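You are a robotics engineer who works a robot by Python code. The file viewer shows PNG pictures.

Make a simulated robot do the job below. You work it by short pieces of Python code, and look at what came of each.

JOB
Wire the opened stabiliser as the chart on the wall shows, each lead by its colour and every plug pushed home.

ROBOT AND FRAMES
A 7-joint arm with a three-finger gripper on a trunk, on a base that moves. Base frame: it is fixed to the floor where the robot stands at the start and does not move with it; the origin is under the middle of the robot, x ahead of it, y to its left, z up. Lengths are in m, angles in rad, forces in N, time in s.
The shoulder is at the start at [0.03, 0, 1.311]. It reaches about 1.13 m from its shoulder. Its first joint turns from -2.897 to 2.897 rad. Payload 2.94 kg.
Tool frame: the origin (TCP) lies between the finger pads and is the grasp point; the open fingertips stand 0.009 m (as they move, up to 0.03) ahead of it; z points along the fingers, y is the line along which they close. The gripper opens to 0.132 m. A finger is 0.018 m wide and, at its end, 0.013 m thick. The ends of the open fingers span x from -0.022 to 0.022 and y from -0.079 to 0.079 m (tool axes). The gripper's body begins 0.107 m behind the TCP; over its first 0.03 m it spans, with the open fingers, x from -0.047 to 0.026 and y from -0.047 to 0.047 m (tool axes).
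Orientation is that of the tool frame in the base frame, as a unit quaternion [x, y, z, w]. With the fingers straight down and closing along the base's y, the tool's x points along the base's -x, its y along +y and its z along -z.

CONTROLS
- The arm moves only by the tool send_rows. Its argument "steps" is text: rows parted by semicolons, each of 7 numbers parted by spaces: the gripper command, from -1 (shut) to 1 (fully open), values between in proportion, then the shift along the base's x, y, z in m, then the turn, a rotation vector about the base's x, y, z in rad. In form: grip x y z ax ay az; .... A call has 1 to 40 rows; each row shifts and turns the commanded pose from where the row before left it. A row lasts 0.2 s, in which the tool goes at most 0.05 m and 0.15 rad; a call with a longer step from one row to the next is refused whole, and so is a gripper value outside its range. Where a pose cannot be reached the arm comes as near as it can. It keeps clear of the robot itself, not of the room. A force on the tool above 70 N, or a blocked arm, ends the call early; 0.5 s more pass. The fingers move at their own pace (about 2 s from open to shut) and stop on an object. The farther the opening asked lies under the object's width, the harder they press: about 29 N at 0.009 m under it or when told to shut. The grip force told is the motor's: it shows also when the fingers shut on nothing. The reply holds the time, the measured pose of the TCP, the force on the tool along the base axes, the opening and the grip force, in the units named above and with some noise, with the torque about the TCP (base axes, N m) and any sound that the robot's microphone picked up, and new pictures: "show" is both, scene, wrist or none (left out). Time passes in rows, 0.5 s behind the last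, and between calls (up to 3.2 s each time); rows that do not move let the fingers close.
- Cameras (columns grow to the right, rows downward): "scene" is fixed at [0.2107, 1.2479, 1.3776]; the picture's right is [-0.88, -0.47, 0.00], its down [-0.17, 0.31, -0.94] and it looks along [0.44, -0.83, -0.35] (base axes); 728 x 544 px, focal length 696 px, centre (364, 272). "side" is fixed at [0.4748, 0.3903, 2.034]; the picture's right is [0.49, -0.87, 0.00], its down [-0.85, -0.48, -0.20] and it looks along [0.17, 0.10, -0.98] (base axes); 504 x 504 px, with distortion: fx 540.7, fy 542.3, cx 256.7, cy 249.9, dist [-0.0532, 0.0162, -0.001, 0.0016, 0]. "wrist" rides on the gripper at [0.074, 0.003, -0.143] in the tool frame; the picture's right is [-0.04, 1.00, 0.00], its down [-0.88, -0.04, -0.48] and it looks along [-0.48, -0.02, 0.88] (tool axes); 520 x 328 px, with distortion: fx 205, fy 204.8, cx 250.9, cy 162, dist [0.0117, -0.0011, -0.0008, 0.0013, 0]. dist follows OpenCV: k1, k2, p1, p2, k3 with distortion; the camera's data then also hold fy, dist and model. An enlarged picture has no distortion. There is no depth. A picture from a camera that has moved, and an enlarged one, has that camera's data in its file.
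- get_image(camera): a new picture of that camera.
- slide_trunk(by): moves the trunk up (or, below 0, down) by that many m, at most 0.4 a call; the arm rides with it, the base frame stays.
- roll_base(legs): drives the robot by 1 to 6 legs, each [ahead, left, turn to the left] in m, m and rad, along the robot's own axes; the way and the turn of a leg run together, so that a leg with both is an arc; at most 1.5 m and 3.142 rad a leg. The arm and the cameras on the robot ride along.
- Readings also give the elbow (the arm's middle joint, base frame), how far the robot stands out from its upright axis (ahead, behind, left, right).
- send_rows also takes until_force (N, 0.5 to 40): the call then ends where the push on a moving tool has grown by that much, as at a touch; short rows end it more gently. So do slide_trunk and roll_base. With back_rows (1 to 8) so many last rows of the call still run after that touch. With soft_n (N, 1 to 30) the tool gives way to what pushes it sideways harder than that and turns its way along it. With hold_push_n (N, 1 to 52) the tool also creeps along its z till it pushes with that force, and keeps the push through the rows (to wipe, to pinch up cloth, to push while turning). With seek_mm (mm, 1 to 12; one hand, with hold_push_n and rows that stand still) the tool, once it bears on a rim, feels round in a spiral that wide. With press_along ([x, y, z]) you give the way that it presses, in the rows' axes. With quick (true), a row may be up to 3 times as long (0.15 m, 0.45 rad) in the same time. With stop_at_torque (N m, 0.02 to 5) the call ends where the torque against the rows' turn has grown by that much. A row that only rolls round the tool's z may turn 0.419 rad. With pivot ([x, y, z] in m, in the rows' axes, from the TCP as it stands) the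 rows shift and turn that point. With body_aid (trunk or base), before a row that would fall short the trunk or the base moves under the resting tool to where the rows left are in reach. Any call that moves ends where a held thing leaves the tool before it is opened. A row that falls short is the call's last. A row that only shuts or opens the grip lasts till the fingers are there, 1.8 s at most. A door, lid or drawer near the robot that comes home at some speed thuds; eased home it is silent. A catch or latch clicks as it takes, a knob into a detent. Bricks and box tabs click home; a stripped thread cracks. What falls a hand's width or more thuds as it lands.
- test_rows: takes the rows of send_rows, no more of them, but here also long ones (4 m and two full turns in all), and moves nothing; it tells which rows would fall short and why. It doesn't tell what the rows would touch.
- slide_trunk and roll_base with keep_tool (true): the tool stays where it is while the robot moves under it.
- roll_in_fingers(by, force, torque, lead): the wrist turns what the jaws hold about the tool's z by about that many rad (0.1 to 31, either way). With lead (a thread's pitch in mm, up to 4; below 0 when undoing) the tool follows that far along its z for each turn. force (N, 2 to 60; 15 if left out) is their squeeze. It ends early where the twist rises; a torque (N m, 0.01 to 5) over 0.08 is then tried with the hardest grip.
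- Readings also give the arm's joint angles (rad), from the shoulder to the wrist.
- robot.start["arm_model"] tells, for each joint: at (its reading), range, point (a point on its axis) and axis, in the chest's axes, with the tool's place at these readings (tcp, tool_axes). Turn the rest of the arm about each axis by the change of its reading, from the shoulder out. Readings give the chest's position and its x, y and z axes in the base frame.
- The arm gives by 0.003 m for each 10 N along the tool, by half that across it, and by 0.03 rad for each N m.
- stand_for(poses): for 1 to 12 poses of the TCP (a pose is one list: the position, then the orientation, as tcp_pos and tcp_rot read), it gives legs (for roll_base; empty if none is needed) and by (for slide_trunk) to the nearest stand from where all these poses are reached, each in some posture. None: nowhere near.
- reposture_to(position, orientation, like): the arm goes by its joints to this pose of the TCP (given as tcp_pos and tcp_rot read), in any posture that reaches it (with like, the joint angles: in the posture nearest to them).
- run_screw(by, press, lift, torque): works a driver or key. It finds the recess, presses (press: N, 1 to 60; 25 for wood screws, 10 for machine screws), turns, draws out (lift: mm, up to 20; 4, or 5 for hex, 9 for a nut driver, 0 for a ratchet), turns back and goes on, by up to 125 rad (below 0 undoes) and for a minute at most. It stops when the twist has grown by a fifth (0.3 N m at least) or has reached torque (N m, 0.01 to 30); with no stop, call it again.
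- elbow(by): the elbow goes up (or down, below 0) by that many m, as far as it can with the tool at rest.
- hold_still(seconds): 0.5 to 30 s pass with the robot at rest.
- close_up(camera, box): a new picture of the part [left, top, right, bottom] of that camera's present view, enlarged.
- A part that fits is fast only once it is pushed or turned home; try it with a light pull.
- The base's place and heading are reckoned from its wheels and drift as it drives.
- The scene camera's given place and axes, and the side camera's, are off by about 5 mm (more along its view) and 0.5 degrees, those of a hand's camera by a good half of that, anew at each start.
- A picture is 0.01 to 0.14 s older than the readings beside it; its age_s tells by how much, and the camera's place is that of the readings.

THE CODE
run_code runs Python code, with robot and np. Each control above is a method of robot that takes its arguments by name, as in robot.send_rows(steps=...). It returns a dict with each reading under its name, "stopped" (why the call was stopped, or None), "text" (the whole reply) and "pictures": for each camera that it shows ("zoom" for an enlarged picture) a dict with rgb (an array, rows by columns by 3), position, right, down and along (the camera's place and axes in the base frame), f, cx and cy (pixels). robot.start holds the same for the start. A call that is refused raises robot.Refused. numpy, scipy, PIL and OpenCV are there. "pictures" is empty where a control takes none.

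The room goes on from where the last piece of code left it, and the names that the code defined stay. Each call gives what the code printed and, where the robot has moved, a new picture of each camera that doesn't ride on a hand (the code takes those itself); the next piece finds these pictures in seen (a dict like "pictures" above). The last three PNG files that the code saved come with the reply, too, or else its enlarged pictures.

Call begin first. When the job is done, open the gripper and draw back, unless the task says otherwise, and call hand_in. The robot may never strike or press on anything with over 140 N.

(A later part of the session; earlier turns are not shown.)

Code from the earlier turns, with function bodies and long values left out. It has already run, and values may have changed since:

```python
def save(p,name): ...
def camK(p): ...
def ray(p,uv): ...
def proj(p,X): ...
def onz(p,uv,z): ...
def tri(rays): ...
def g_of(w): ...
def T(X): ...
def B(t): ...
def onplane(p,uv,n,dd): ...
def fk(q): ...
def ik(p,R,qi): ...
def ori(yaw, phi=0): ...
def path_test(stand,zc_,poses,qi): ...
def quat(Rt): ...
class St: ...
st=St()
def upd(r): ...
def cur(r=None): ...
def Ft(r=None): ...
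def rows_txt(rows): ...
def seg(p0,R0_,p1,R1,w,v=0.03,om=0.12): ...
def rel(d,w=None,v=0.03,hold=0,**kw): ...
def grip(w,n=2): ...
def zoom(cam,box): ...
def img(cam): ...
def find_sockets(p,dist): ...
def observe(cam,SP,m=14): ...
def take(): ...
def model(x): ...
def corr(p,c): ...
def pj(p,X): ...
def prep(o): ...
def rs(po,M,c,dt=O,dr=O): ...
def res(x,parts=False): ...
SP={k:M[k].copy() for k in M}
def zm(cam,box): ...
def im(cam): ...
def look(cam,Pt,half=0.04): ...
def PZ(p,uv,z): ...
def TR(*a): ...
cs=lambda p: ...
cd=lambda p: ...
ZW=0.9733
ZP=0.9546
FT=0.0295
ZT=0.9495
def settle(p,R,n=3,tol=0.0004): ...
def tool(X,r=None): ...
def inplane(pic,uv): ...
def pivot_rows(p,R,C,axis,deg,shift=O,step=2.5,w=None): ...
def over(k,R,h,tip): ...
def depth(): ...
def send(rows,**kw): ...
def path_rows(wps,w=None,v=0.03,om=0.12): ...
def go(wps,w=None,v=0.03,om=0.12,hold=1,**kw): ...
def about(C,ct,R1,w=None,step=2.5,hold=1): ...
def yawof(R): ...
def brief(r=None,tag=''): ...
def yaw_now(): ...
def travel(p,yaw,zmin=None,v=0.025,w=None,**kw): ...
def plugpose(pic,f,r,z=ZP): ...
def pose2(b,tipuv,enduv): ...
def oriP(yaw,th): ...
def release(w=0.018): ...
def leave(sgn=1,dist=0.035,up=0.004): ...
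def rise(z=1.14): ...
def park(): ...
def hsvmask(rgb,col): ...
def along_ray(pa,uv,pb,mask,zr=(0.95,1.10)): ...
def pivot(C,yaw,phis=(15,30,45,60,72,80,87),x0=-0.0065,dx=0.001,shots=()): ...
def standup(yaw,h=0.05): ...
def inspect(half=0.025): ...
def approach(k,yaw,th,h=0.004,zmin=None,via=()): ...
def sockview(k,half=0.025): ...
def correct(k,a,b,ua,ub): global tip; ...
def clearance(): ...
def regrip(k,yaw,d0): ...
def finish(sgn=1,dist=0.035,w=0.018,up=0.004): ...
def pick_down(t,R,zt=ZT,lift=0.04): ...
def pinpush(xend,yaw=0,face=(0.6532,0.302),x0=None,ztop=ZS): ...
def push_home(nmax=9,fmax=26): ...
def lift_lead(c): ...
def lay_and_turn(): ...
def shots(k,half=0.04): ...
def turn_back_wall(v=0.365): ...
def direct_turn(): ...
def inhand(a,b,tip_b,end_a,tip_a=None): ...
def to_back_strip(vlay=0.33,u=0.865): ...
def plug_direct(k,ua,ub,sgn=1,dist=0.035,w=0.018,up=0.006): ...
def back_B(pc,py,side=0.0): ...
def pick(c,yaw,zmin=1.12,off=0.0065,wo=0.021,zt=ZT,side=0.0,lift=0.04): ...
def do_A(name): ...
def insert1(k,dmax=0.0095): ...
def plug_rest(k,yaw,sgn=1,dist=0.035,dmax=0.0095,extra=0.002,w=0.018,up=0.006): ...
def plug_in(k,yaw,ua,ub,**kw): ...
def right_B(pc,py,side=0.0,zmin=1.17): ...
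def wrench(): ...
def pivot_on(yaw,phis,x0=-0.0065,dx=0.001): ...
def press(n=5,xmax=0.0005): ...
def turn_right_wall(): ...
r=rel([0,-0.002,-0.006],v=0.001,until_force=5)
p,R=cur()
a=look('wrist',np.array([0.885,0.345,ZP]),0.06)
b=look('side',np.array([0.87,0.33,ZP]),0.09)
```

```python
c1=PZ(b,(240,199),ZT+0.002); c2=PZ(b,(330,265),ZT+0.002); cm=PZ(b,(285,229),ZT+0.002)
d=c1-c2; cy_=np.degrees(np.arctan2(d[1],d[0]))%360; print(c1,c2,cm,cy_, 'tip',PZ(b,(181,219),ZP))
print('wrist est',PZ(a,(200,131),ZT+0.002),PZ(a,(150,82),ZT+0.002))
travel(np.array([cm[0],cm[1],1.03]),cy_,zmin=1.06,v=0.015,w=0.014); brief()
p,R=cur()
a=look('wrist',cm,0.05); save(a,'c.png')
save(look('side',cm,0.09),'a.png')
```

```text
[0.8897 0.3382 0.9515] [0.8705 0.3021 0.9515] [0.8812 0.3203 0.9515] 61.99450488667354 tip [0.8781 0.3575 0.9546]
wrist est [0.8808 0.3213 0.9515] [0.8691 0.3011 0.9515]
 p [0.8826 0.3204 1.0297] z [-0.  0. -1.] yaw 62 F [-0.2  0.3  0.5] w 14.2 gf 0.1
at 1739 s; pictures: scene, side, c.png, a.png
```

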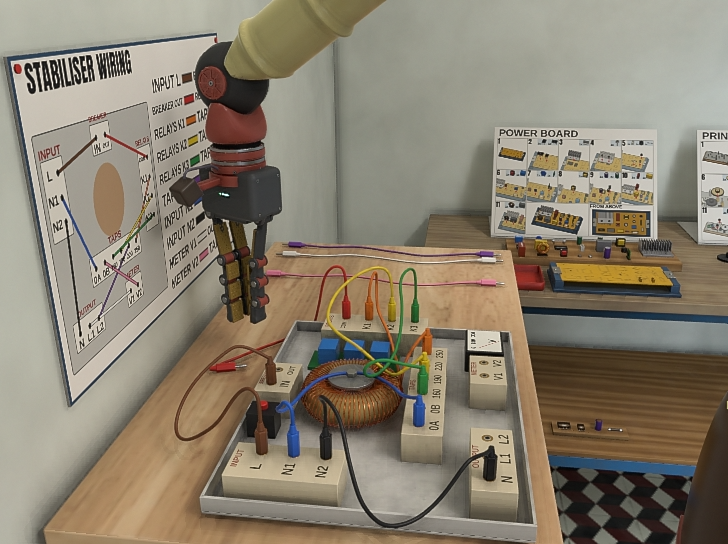

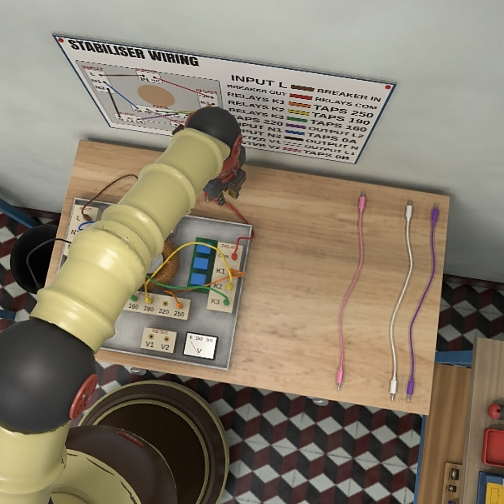

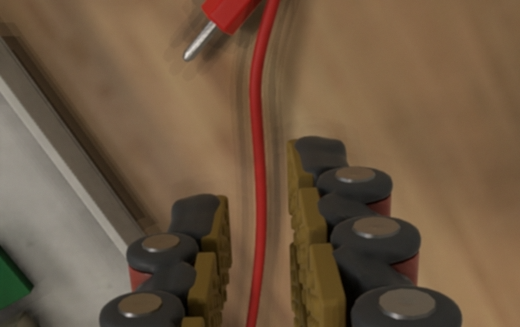

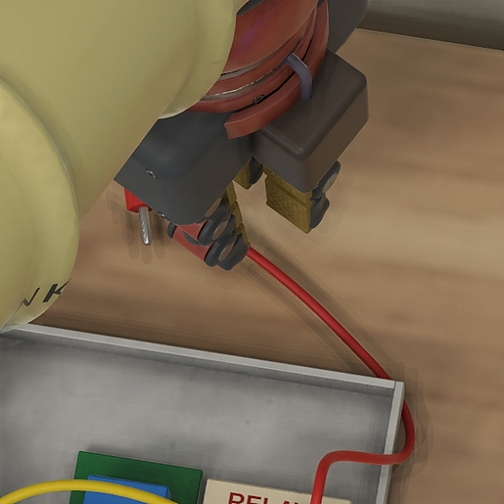

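```python
st.heard=[]
R=ori(cy_); t=np.array([cm[0],cm[1],0])
r=go([(t+[0,0,ZT+FT+0.005],R)],v=0.005,until_force=4); brief()
if not r['stopped']:
    r=rel([0,0,-0.009],v=0.001,until_force=2.5); brief(tag='table'); z=cur()[0][2]; print(z-ZT-FT)
    go([(t+[0,0,z+0.0004],R)],hold=0)
    grip(0.0,3); print('grip',st.r['grip_width'])
    if st.r['grip_width']>0.0012:
        rel([0,0,0.05],v=0.006,until_force=4); travel((0.88,0.375,1.09),90,v=0.01,until_force=4); upd(robot.hold_still(seconds=1.5)); brief()
p,R=cur()
save(look('scene',p+[0,0,-0.06],0.09),'b.png')
save(look('wrist',p+R@[0.04,0,0.05],0.07),'c.png'); print(st.heard)
```

```text
p [0.883  0.3222 0.9848] z [ 0.  0. -1.] yaw 62 F [ 0.   0.1 -0.3] w 14.2 gf 0.0 
table p [0.8822 0.3216 0.9787] z [ 0.  0. -1.] yaw 62 F [-0.   0.5  1.3] w 14.2 gf 0.0 STOP:stopped in row 8: the force on the tool changed by as much a
-0.0002999999999999947
grip 0.0026
 p [0.879  0.3483 1.0625] z [ 0.   -0.01 -1.  ] yaw 78 F [-0.2 -0.8 -1. ] w 2.6 gf 29.0 
[]
at 1752 s; pictures: scene, side, b.png, c.png
```

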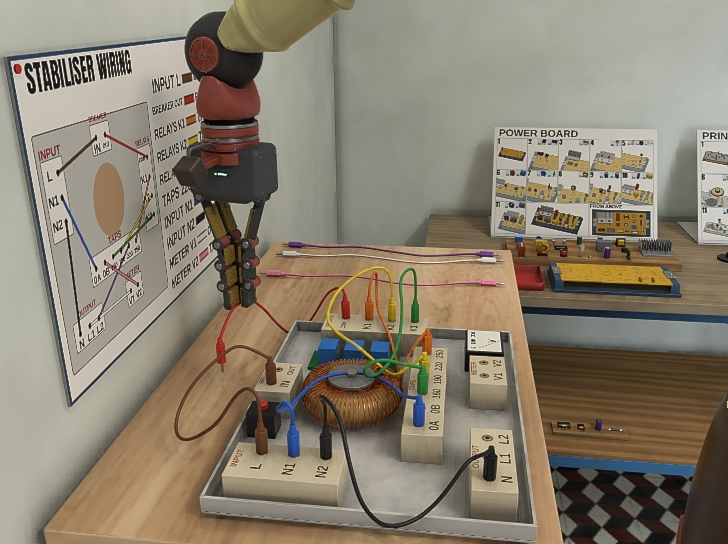

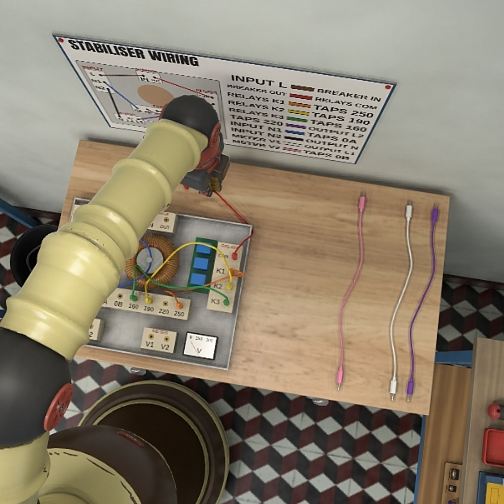

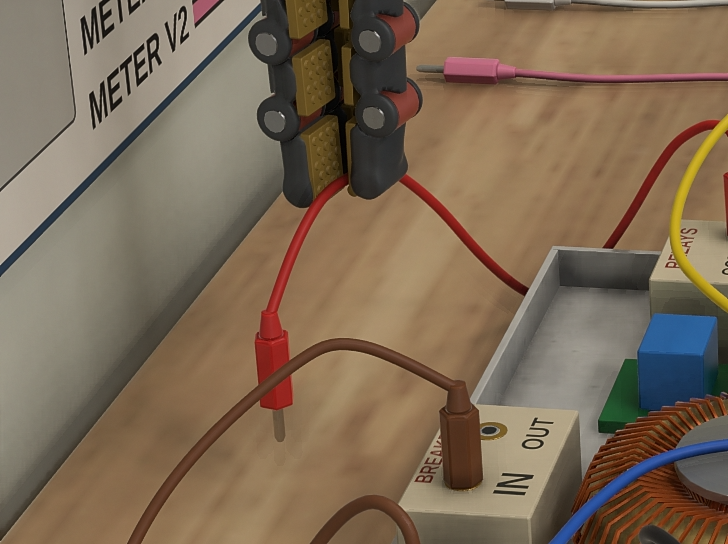

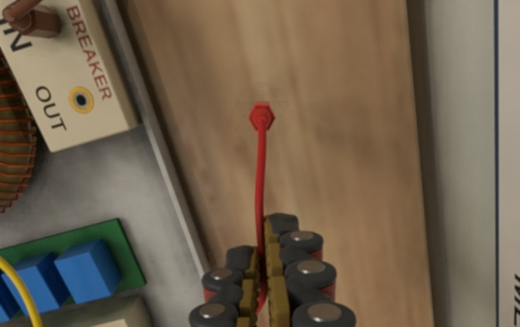

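```python
save(look('side',np.array([0.82,0.27,0.98]),0.07),'a.png')
save(look('scene',np.array([0.81,0.27,0.99]),0.07),'b.png'); print(st.r['text'][:600])
```

```text
time_s: 1751.8
tcp_pos: [0.7047, 0.6304, 1.0625]
tcp_rot: [0.655, 0.756, -0.001, 0.003]
ft_force: [1.0, -0.6, -0.5]
mean force: [0.1, -0.84, -0.98]
ft_torque: [-0.03, 0.02, -0.01]
grip_width: 0.0026
finger_force: 29.0
joint angles: [-0.117, 0.606, 0.148, 1.361, -0.005, 1.014, 1.559]
elbow: [0.3255, 0.5853, 1.5157]
trunk travel left (down, up): [-0.26, 0.28]
robot x, y, heading: [-0.0146, 0.5402, 0.011]
stands out: [0.772, 0.27, 0.293, 0.27]
chest position: [-0.0061, 0.5464, 1.1959]
chest axes: [[0.9999, 0.0112, -0.006], [-0.0112, 0.9999, -0.0015], [0.006, 0.0015, 1.0]]
at 1752 s; pictures: a.png, b.png
```

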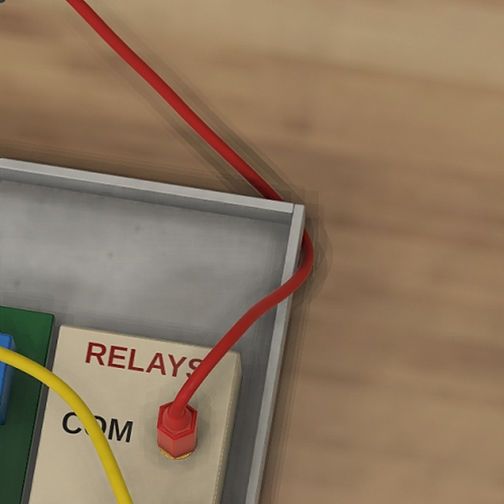

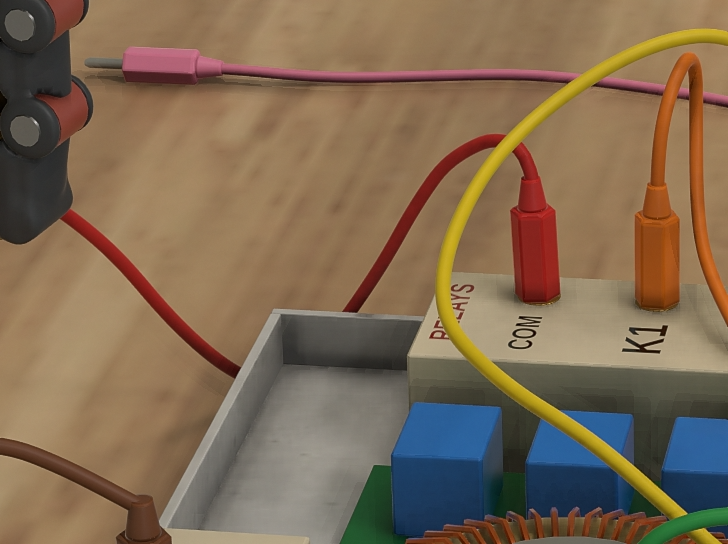

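```python
st.heard=[]
for p_,y_ in [((0.89,0.28,1.07),70),((0.885,0.21,1.09),50),((0.87,0.20,1.16),50)]:
    r=travel(p_,y_,v=0.01,until_force=2.5); brief()
    if r['stopped']: break
save(look('side',np.array([0.83,0.25,1.0]),0.12),'a.png')
save(look('scene',np.array([0.83,0.25,1.04]),0.12),'b.png'); print(st.heard)
```

```text
p [0.8898 0.2793 1.0703] z [ 0.  0. -1.] yaw 71 F [-0.2 -1.1 -0.1] w 2.6 gf 29.1 
 p [0.8855 0.2096 1.0906] z [ 0.  0. -1.] yaw 51 F [ 0.4 -0.6  0.1] w 2.6 gf 28.9 
 p [0.8684 0.2001 1.1617] z [ 0. -0. -1.] yaw 50 F [-0.3  0.9 -0.7] w 2.6 gf 29.6 
[]
at 1762 s; pictures: scene, side, a.png, b.png
```

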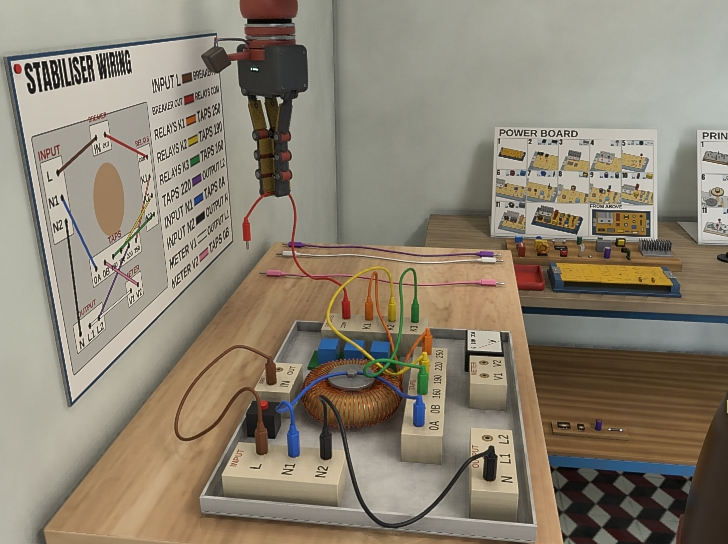

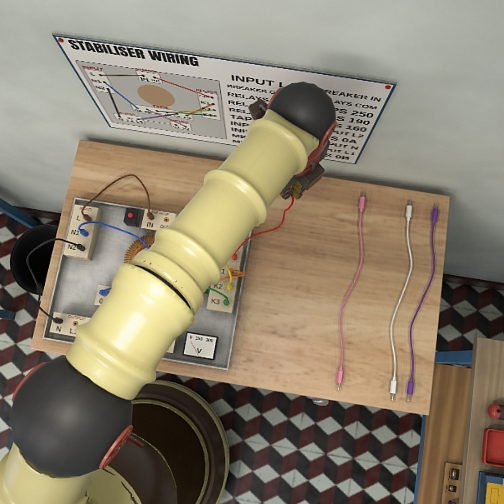

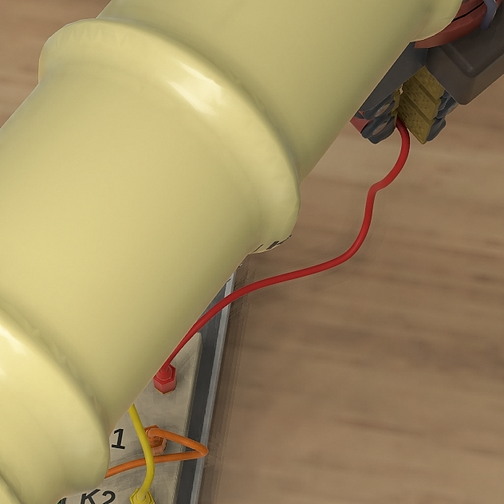

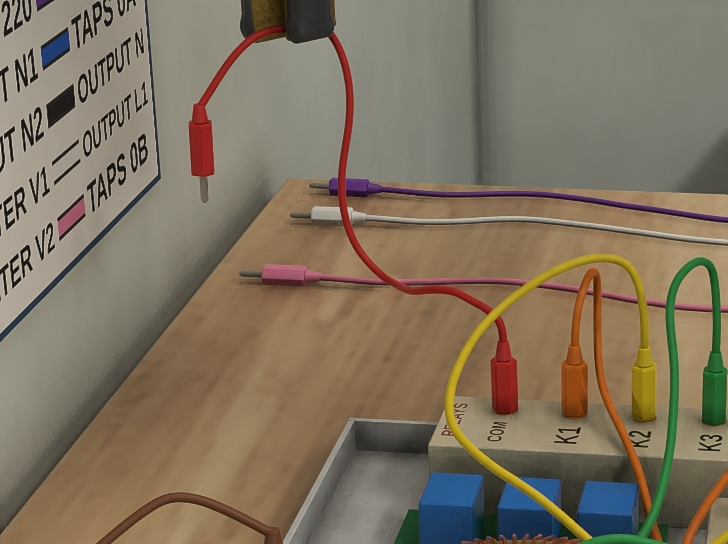

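```python
st.heard=[]
for p_,y_ in [((0.855,0.30,1.16),70),((0.868,0.385,1.13),80),((0.868,0.39,1.07),80)]:
    r=travel(p_,y_,v=0.01,until_force=3); 
    if r['stopped']: break
brief(); upd(robot.hold_still(seconds=1.5))
if not r['stopped']:
    R=ori(80)
    r=go([((0.868,0.39,1.055),R),((0.866,0.372,1.046),R),((0.864,0.35,1.025),R),((0.864,0.335,1.0),R)],v=0.004,until_force=3); brief()
p,R=cur()
save(look('scene',p+[0,0.02,-0.03],0.09),'b.png')
save(look('wrist',p+R@[0.05,0,0.05],0.07),'c.png'); print(st.heard)
```

```text
p [0.8681 0.3904 1.068 ] z [ 0.01  0.   -1.  ] yaw 80 F [-0.4  0.5  0.4] w 2.6 gf 29.0 
 p [0.8644 0.3348 1.0017] z [ 0.  0. -1.] yaw 80 F [ 0.2 -0.2  0.6] w 2.6 gf 28.7 
[]
at 1782 s; pictures: scene, side, b.png, c.png
```

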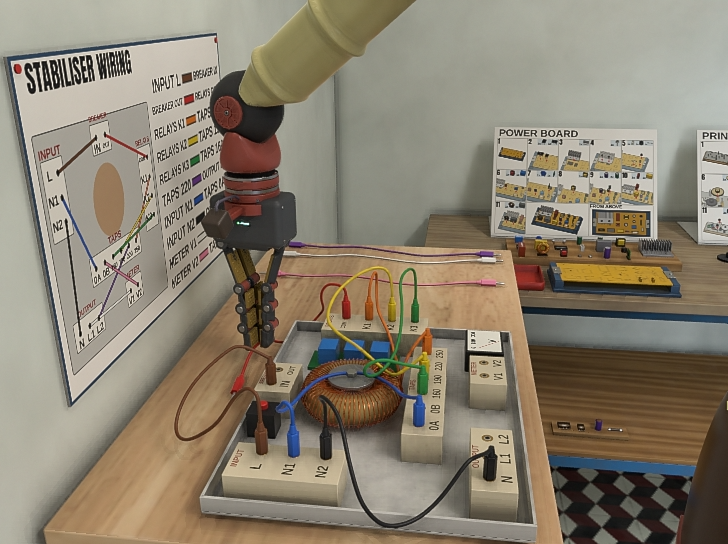

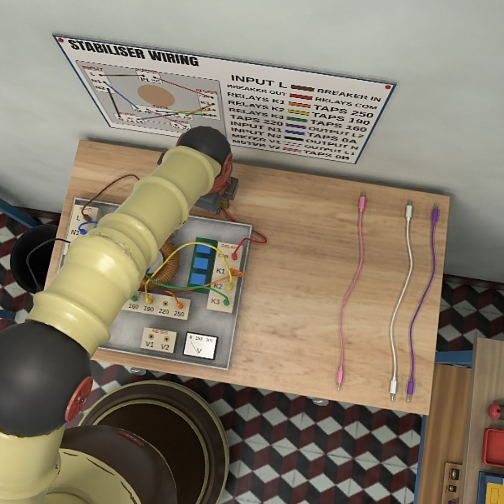

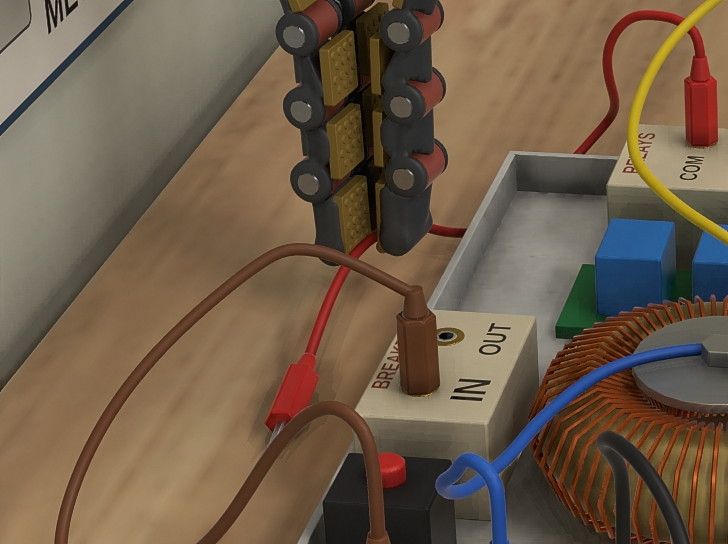

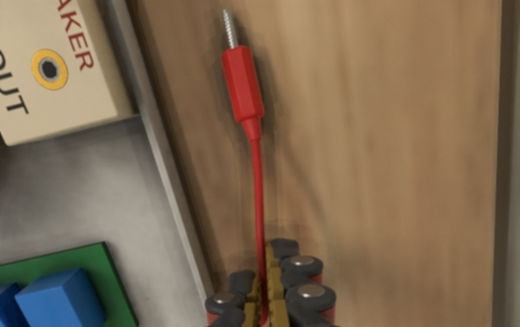

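```python
rel([0.002,0,-0.012],v=0.003,until_force=3)
grip(0.016,3); rel([0,0,0.05],v=0.006,until_force=2.5); travel((0.868,0.37,1.06),85,v=0.01); brief()
a=look('wrist',np.array([0.868,0.415,ZP]),0.04); save(a,'c.png')
save(look('scene',np.array([0.85,0.35,0.98]),0.11),'b.png'); print(st.heard)
```

```text
p [0.8682 0.3715 1.0609] z [-0. -0. -1.] yaw 85 F [-0.6  0.9 -0.1] w 15.7 gf 0.1 
[]
at 1788 s; pictures: scene, side, c.png, b.png
```

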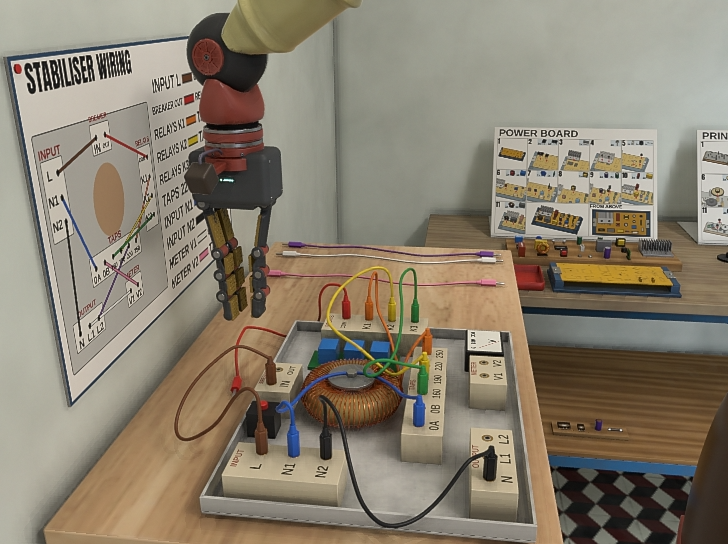

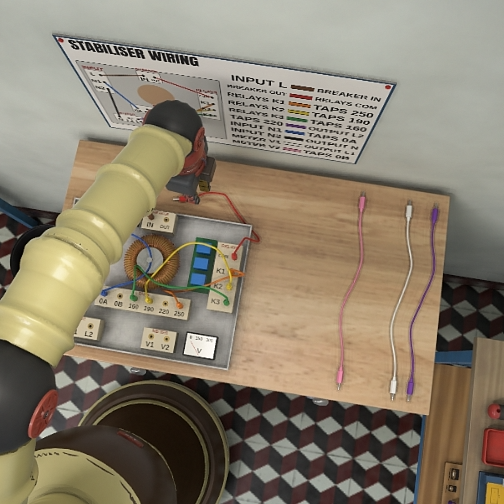

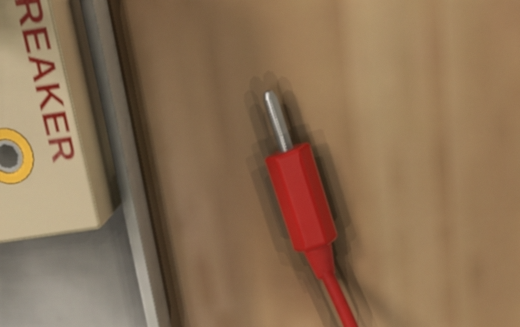

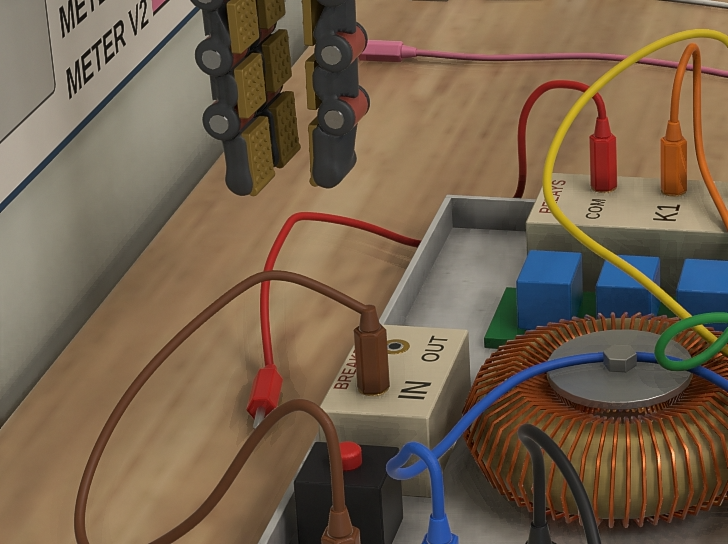

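```python
st.heard=[]
pc,py=plugpose(a,(289.5,150),(314,246))
ok=pick(pc,py,zmin=1.05,wo=0.018)
print(ok)
if ok:
    for p_,y_ in [((0.885,0.33,1.07),80),((0.885,0.24,1.12),70),((0.87,0.22,1.20),70),((0.845,0.33,1.17),90),((0.84,0.385,1.11),90)]:
        r=travel(p_,y_,v=0.012,until_force=3)
        if r['stopped']: break
brief(); p,R=cur()
save(look('wrist',p+R@[0,0,0.02],0.03),'c.png'); print(st.heard)
```

```text
plug len 23.5 [0.8771 0.4053 0.9546] yaw 97.5
table p [0.8749 0.4113 0.9789] z [-0. -0. -1.] yaw 98 F [-0.4  0.5  0.1] w 17.6 gf 0.0 STOP:stopped in row 8: the force on the tool changed by as much a
grip 0.0116
True
 p [0.8414 0.3861 1.1088] z [-0. -0. -1.] yaw 90 F [-0.1  0.4 -0.4] w 11.6 gf 17.6 
[]
at 1820 s; pictures: scene, side, c.png
```

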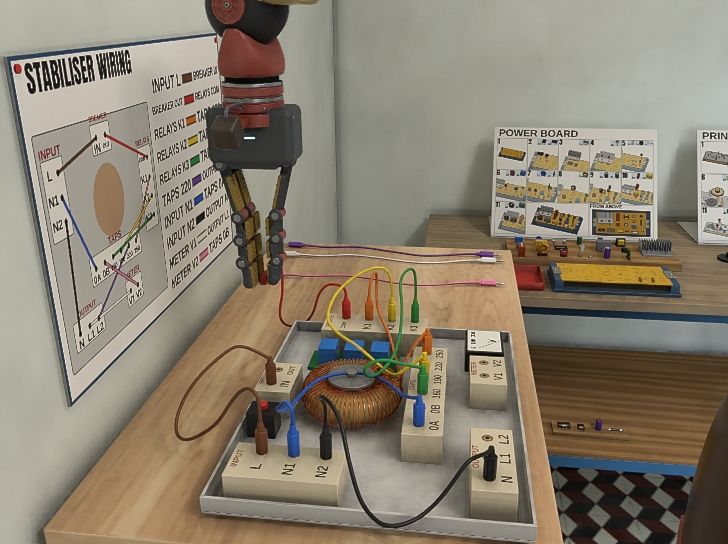

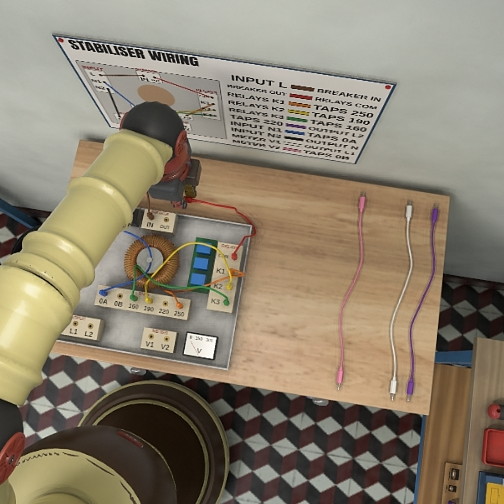

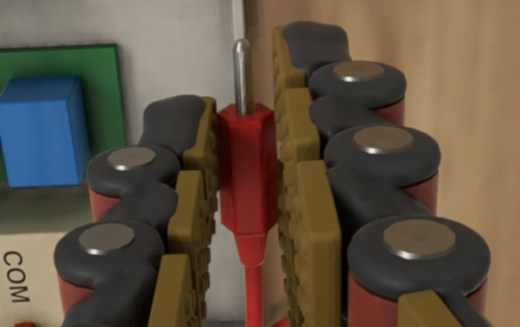

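```python
st.heard=[]
travel((0.8365,0.372,1.035),90,v=0.012,until_force=4)
ok=turn_back_wall(); print(ok)
if ok:
    travel((0.83,0.39,1.075),180,v=0.015)
    a,b=inspect()
print(st.heard)
```

```text
wall [-6.8 -0.3 24.6] p [0.8363 0.3719 1.0034] z [ 0. -0. -1.] yaw 90 F [0.5 0.5 1.9] w 11.6 gf 17.3 STOP:stopped in row 11: the force on the tool changed by as much 
  pivot 20:F3 w11.6 | 40:F3 w11.6 | 55:F5 w11.6 | 67:F4 w11.6 | 76:F5 w11.6
  press x-4.5 F5 | x-2.7 F-0 | x0.5 F2 w 0.0116
up p [0.835  0.3651 1.0495] z [ 0.  0. -1.] yaw 90 F [-0.4  0.3  0.3] w 11.6 gf 29.0 
True
[]
at 1850 s; pictures: scene, side, a.png, b.png, c.png
```

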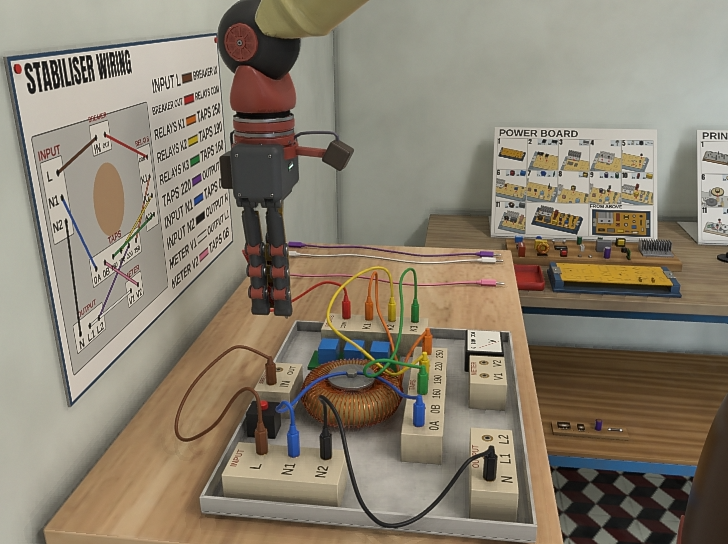

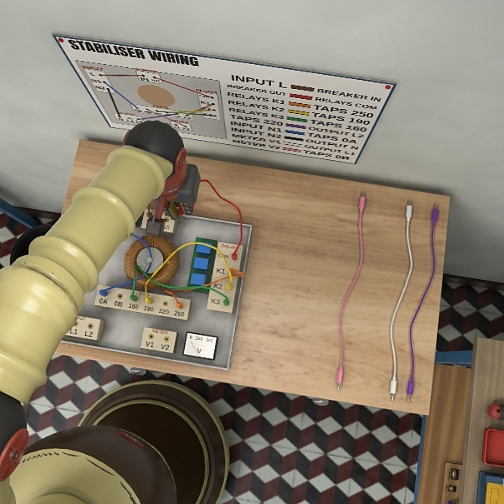

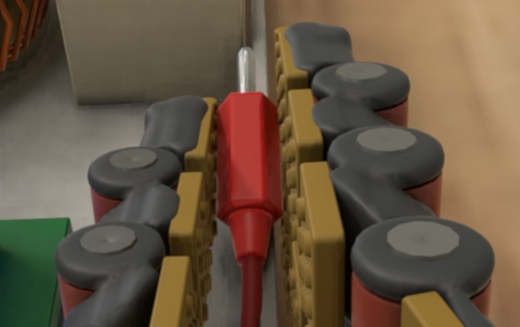

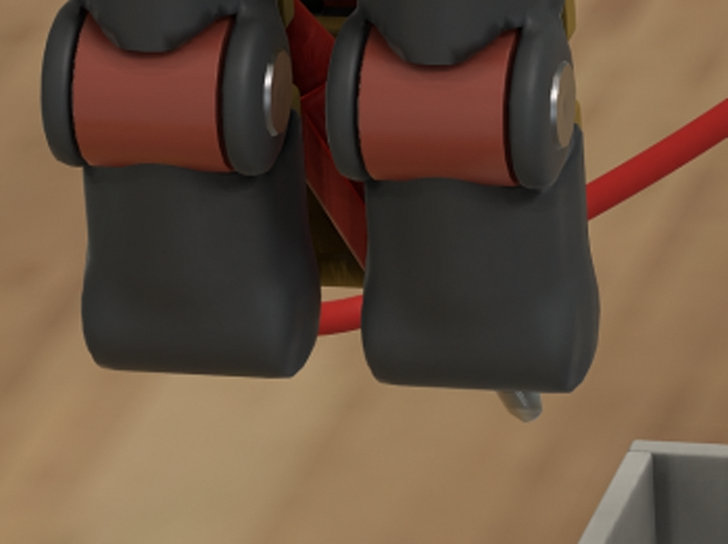

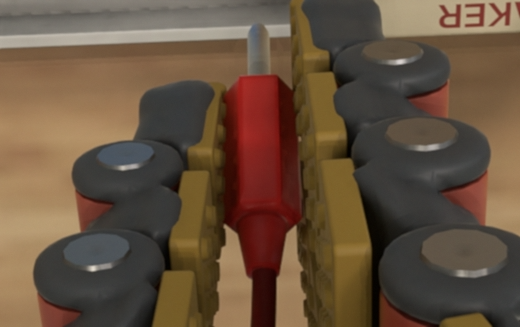

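```python
tip,th=inhand(a,b,(532,420),(262,262),(258,26))
print(inplane(b,(532,420))*1000, inplane(b,(308,90))*1000)
```

```text
tip [15.4  0.5 38.9] end [-4.4  0.1 -2.6] theta 25.4 psi 0.6
[15.1597  0.     39.1141] [-4.2065 -0.      7.0496]
at 1850 s; pictures: none, as the robot has not moved
```

```python
st.heard=[]
travel((0.865,0.375,1.05),180,v=0.01)
ok=pinpush(0.0105,yaw=180,face=(0.8393,0.375),ztop=ZW); print(ok)
travel((0.845,0.385,1.075),180,v=0.015)
a,b=inspect(); print(st.heard)
```

```text
push p [0.852  0.3738 1.0069] z [ 0.  0. -1.] yaw 180 F [ 1.9 -1.  -0.8] w 11.6 gf 10.1 
push p [0.8509 0.3754 1.0073] z [ 0. -0. -1.] yaw 180 F [ 2.6 -1.   1.5] w 11.6 gf 10.7 
push p [0.8504 0.3754 1.0071] z [ 0. -0. -1.] yaw 180 F [4.  0.  0.8] w 11.6 gf 9.8 
True
[]
at 1863 s; pictures: scene, side, b.png, c.png
```

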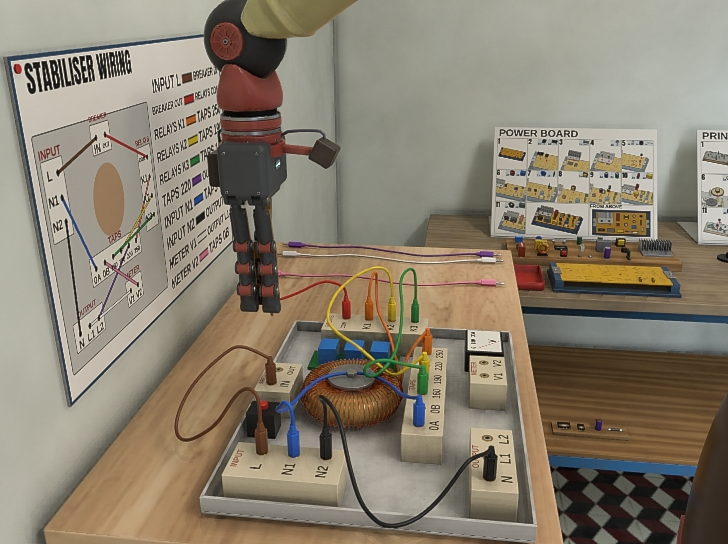

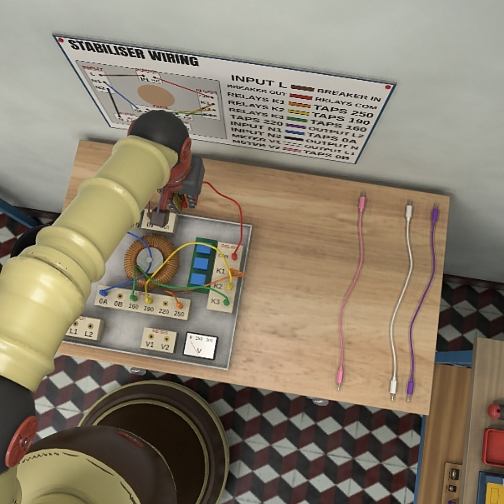

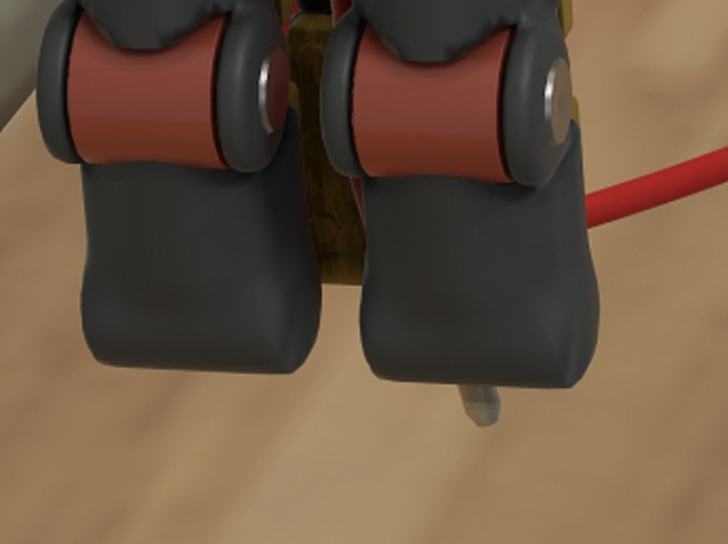

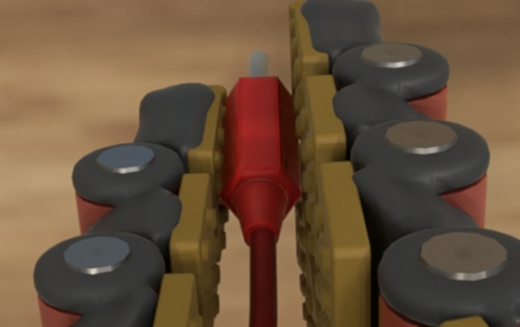

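```python
tip,th=inhand(a,b,(488,426),(262,218),(258,53))
st.heard=[]
ok=approach('OUT',180,th,zmin=1.075)
a,b=sockview('OUT'); save(look('side',SP['OUT']+[0,0,0.02],0.1),'a.png')
```

```text
tip [10.7  0.1 39.9] end [ 4.   0.5 -5.6] theta 8.4 psi -0.6
over p [0.8227 0.428  1.0365] z [ 0.15 -0.   -0.99] yaw 180 F [ 0.1  0.3 -0.5] w 11.6 gf 28.6 
tip err [1.1 0.1 4.2]
at 1868 s; pictures: scene, side, b.png, c.png, a.png
```

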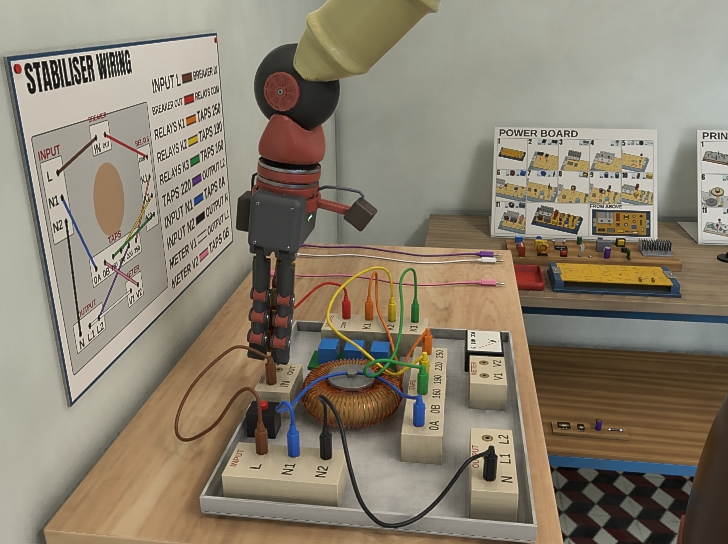

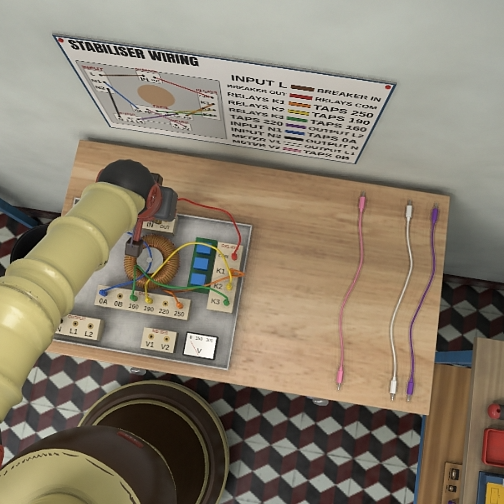

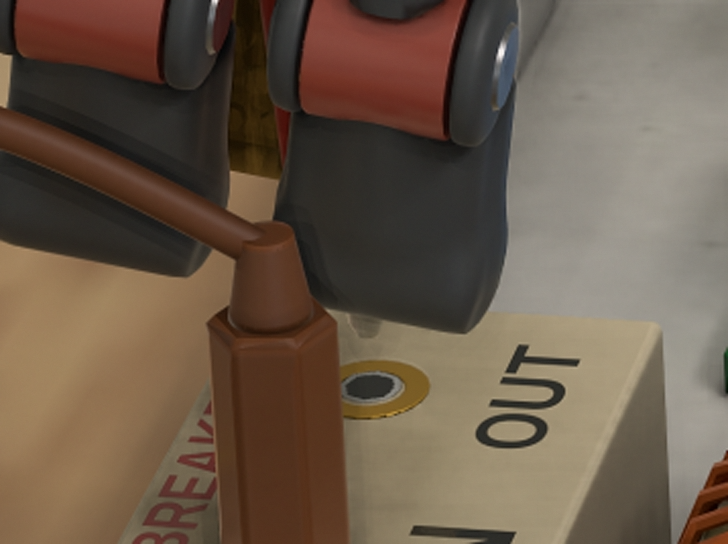

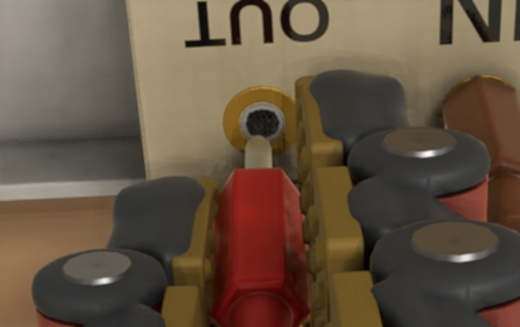

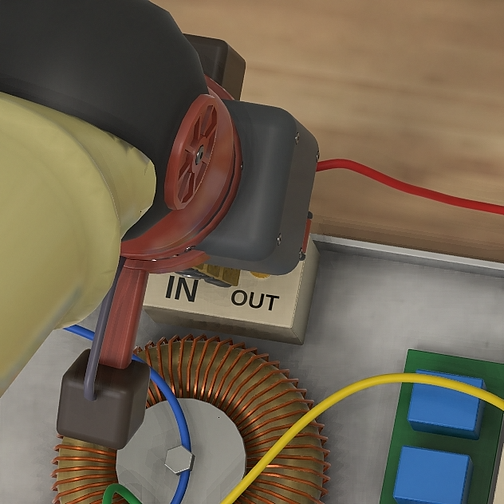

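```python
ok=plug_in('OUT',180,(258,141),(366,333),sgn=1,dist=0.032,up=0.012,w=0.017); print(ok,st.heard)
p,R=cur()
save(look('scene',SP['OUT']+[0,0,0.02],0.06),'b.png'); save(look('wrist',SP['OUT']+[0,0,0.02],0.05),'c.png')
```

```text
tip-sock [-0.7 -0.2  5.1] [0.001 0.001] tool [12.4 -0.2 38.8]
now [ 0.6 -2.1  3.9]
  ins d/F -0.6/-0 1.1/0 1.5/5 1.2/3S 1.4/7 2.5/10 7.5/6 clr 1.0 [-0.6  0.5] [-5.  -1.6  6.4]
regrip p [0.816  0.4289 1.0341] z [ 0.01 -0.   -1.  ] yaw 180 F [-0.2  0.2 -0.4] w 15.8 gf 0.0 
grip 0.0105
   >> ['heard: snap']
  push dz/F 0.5/4 0.3/7 1.7/10 5.4/10 6.6/12 7.4/15 8.6/18 Fxy [-3.6 -3.1] clr 3.0
home True
open p [0.8174 0.4287 1.0243] z [ 0.01 -0.01 -1.  ] yaw 180 F [-0.1 -0.8 -0.8] w 17.1 gf 0.1 
side p [0.8114 0.4282 1.0244] z [ 0.01  0.   -1.  ] yaw 180 F [ 0.1 -0.3  1.1] w 17.1 gf 0.0 STOP:stopped in row 4: the force on the tool changed by as much a
False ['heard: snap']
at 1890 s; pictures: scene, side, b.png, c.png
```

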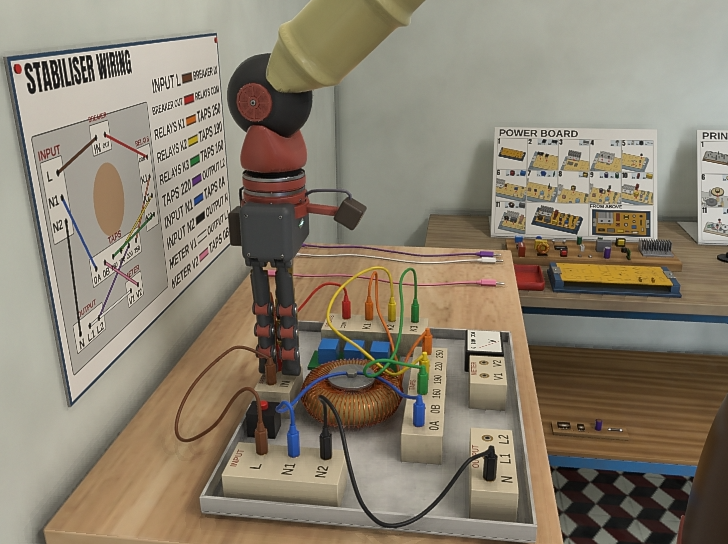

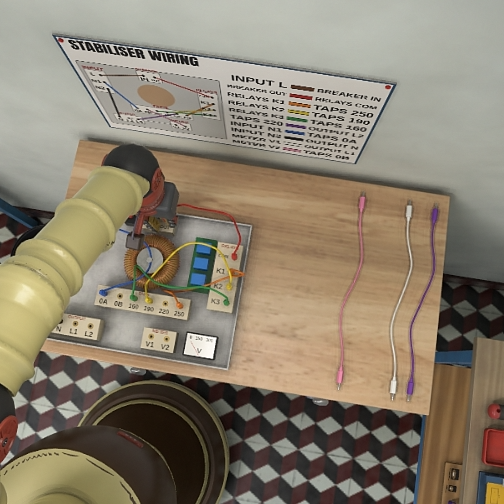

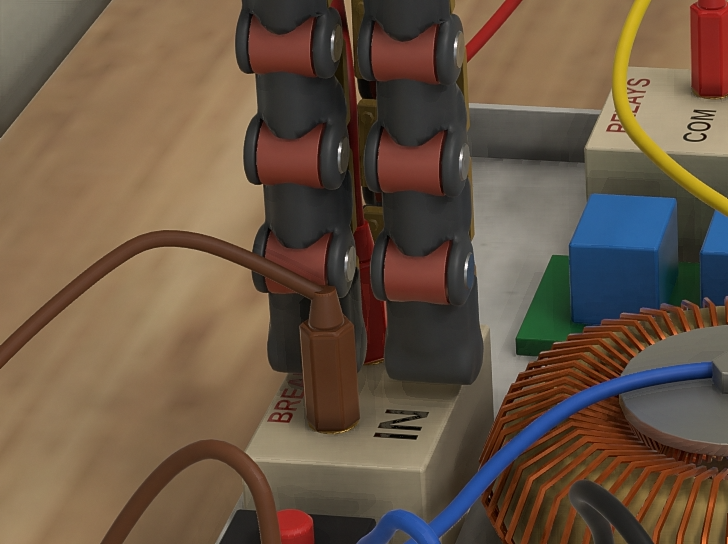

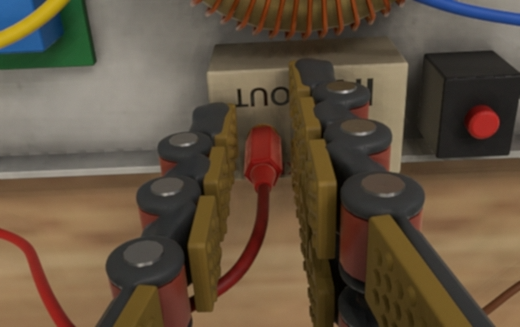

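```python
grip(0.0155,2)
rel([0,-0.0015,0.002],v=0.001,hold=1); brief()
ok=leave(1,0.028,0.012); print(ok,st.heard)
save(look('scene',SP['OUT']+[0,0,0.04],0.08),'b.png'); save(look('wrist',SP['OUT']+[0,0,0.03],0.06),'c.png')
```

```text
p [0.8135 0.4283 1.0251] z [ 0. -0. -1.] yaw 180 F [ 0.4 -0.  -0.3] w 15.0 gf 0.0 
side p [0.8119 0.429  1.0272] z [ 0.01 -0.01 -1.  ] yaw 180 F [ 2.3 -0.2 -0.8] w 15.0 gf 0.0 STOP:stopped in row 2: the force on the tool changed by as much a
False ['heard: snap']
at 1893 s; pictures: scene, side, b.png, c.png
```

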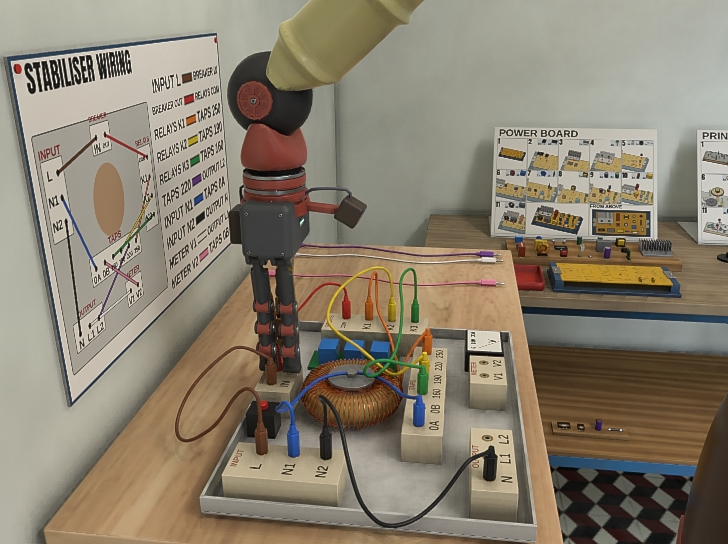

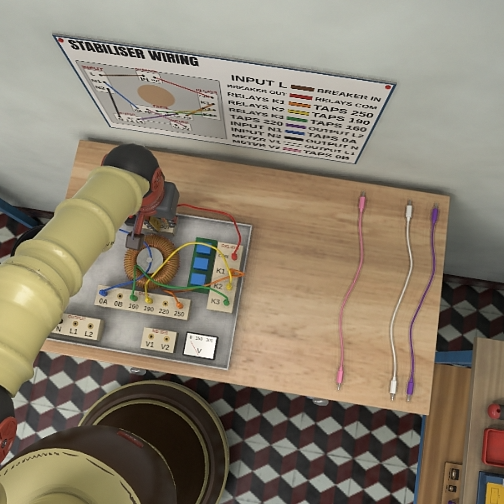

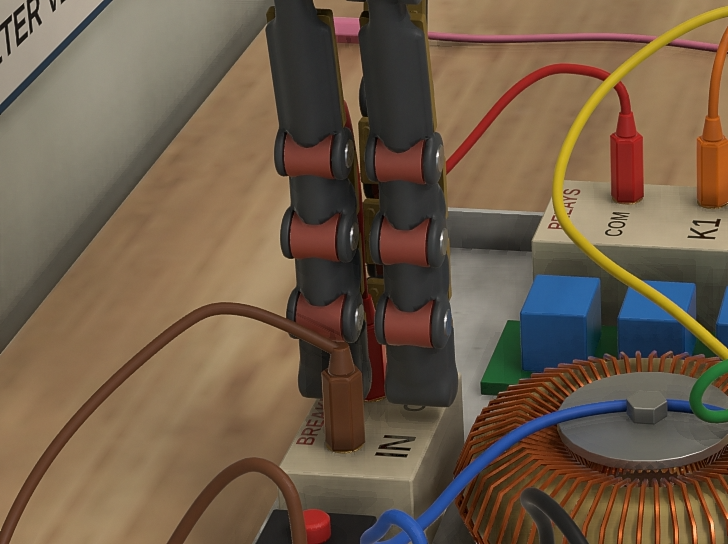

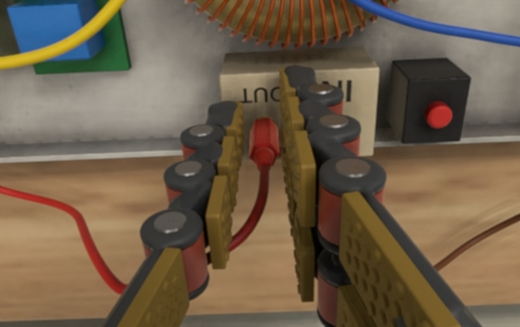

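```python
rel([0.002,-0.0015,0.0],v=0.001,hold=1); brief()
r=rel([0,0,0.014],v=0.002,until_force=2.5); brief()
if not r['stopped']:
    ok=leave(1,0.03,0.012); print(ok,st.heard)
save(look('scene',SP['OUT']+[0,0,0.04],0.08),'b.png'); save(look('wrist',SP['OUT']+[0,0,0.03],0.06),'c.png')
```

```text
p [0.8134 0.4273 1.0247] z [ 0. -0. -1.] yaw 180 F [ 1.  -0.3  0. ] w 15.0 gf 0.1 
 p [0.8135 0.427  1.0367] z [ 0. -0. -1.] yaw 180 F [ 0.4 -0.5 -1.9] w 15.0 gf 0.0 STOP:stopped in row 7: the force on the tool changed by as much a
at 1896 s; pictures: scene, side, b.png, c.png
```

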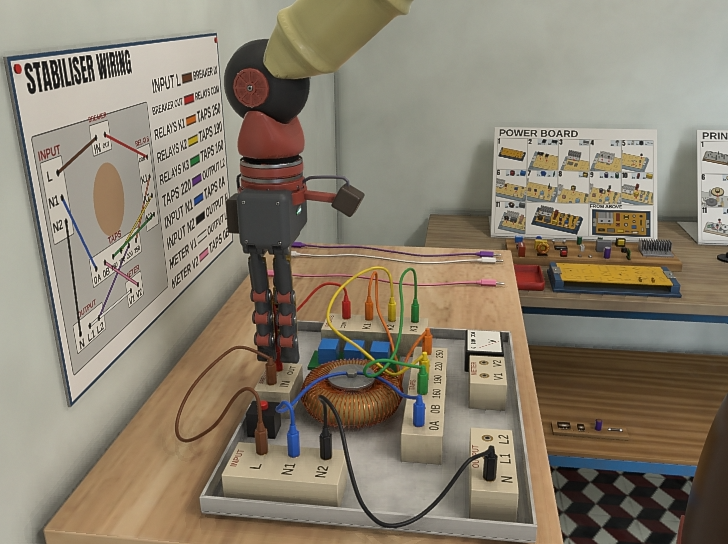

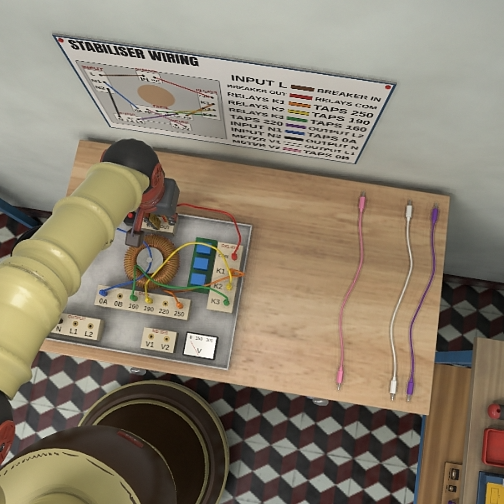

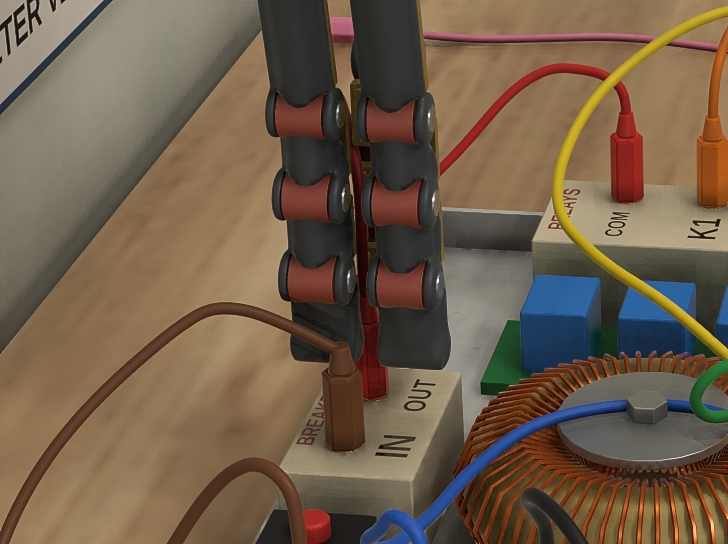

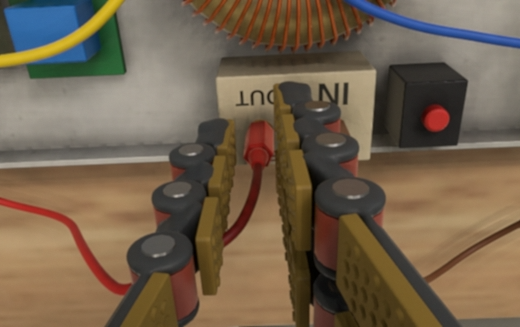

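```python
rel([0,0,-0.001],v=0.001,hold=1)
ok=leave(1,0.03,0.0); print(ok,st.heard)
save(look('scene',SP['OUT']+[0,0,0.04],0.08),'b.png'); save(look('wrist',SP['OUT']+[0,0,0.03],0.06),'c.png')
```

```text
side p [0.7985 0.4254 1.0353] z [ 0. -0. -1.] yaw 180 F [ 1.5  0.1 -2. ] w 15.1 gf 0.2 STOP:stopped in row 7: the force on the tool changed by as much a
False ['heard: snap']
at 1899 s; pictures: scene, side, b.png, c.png
```

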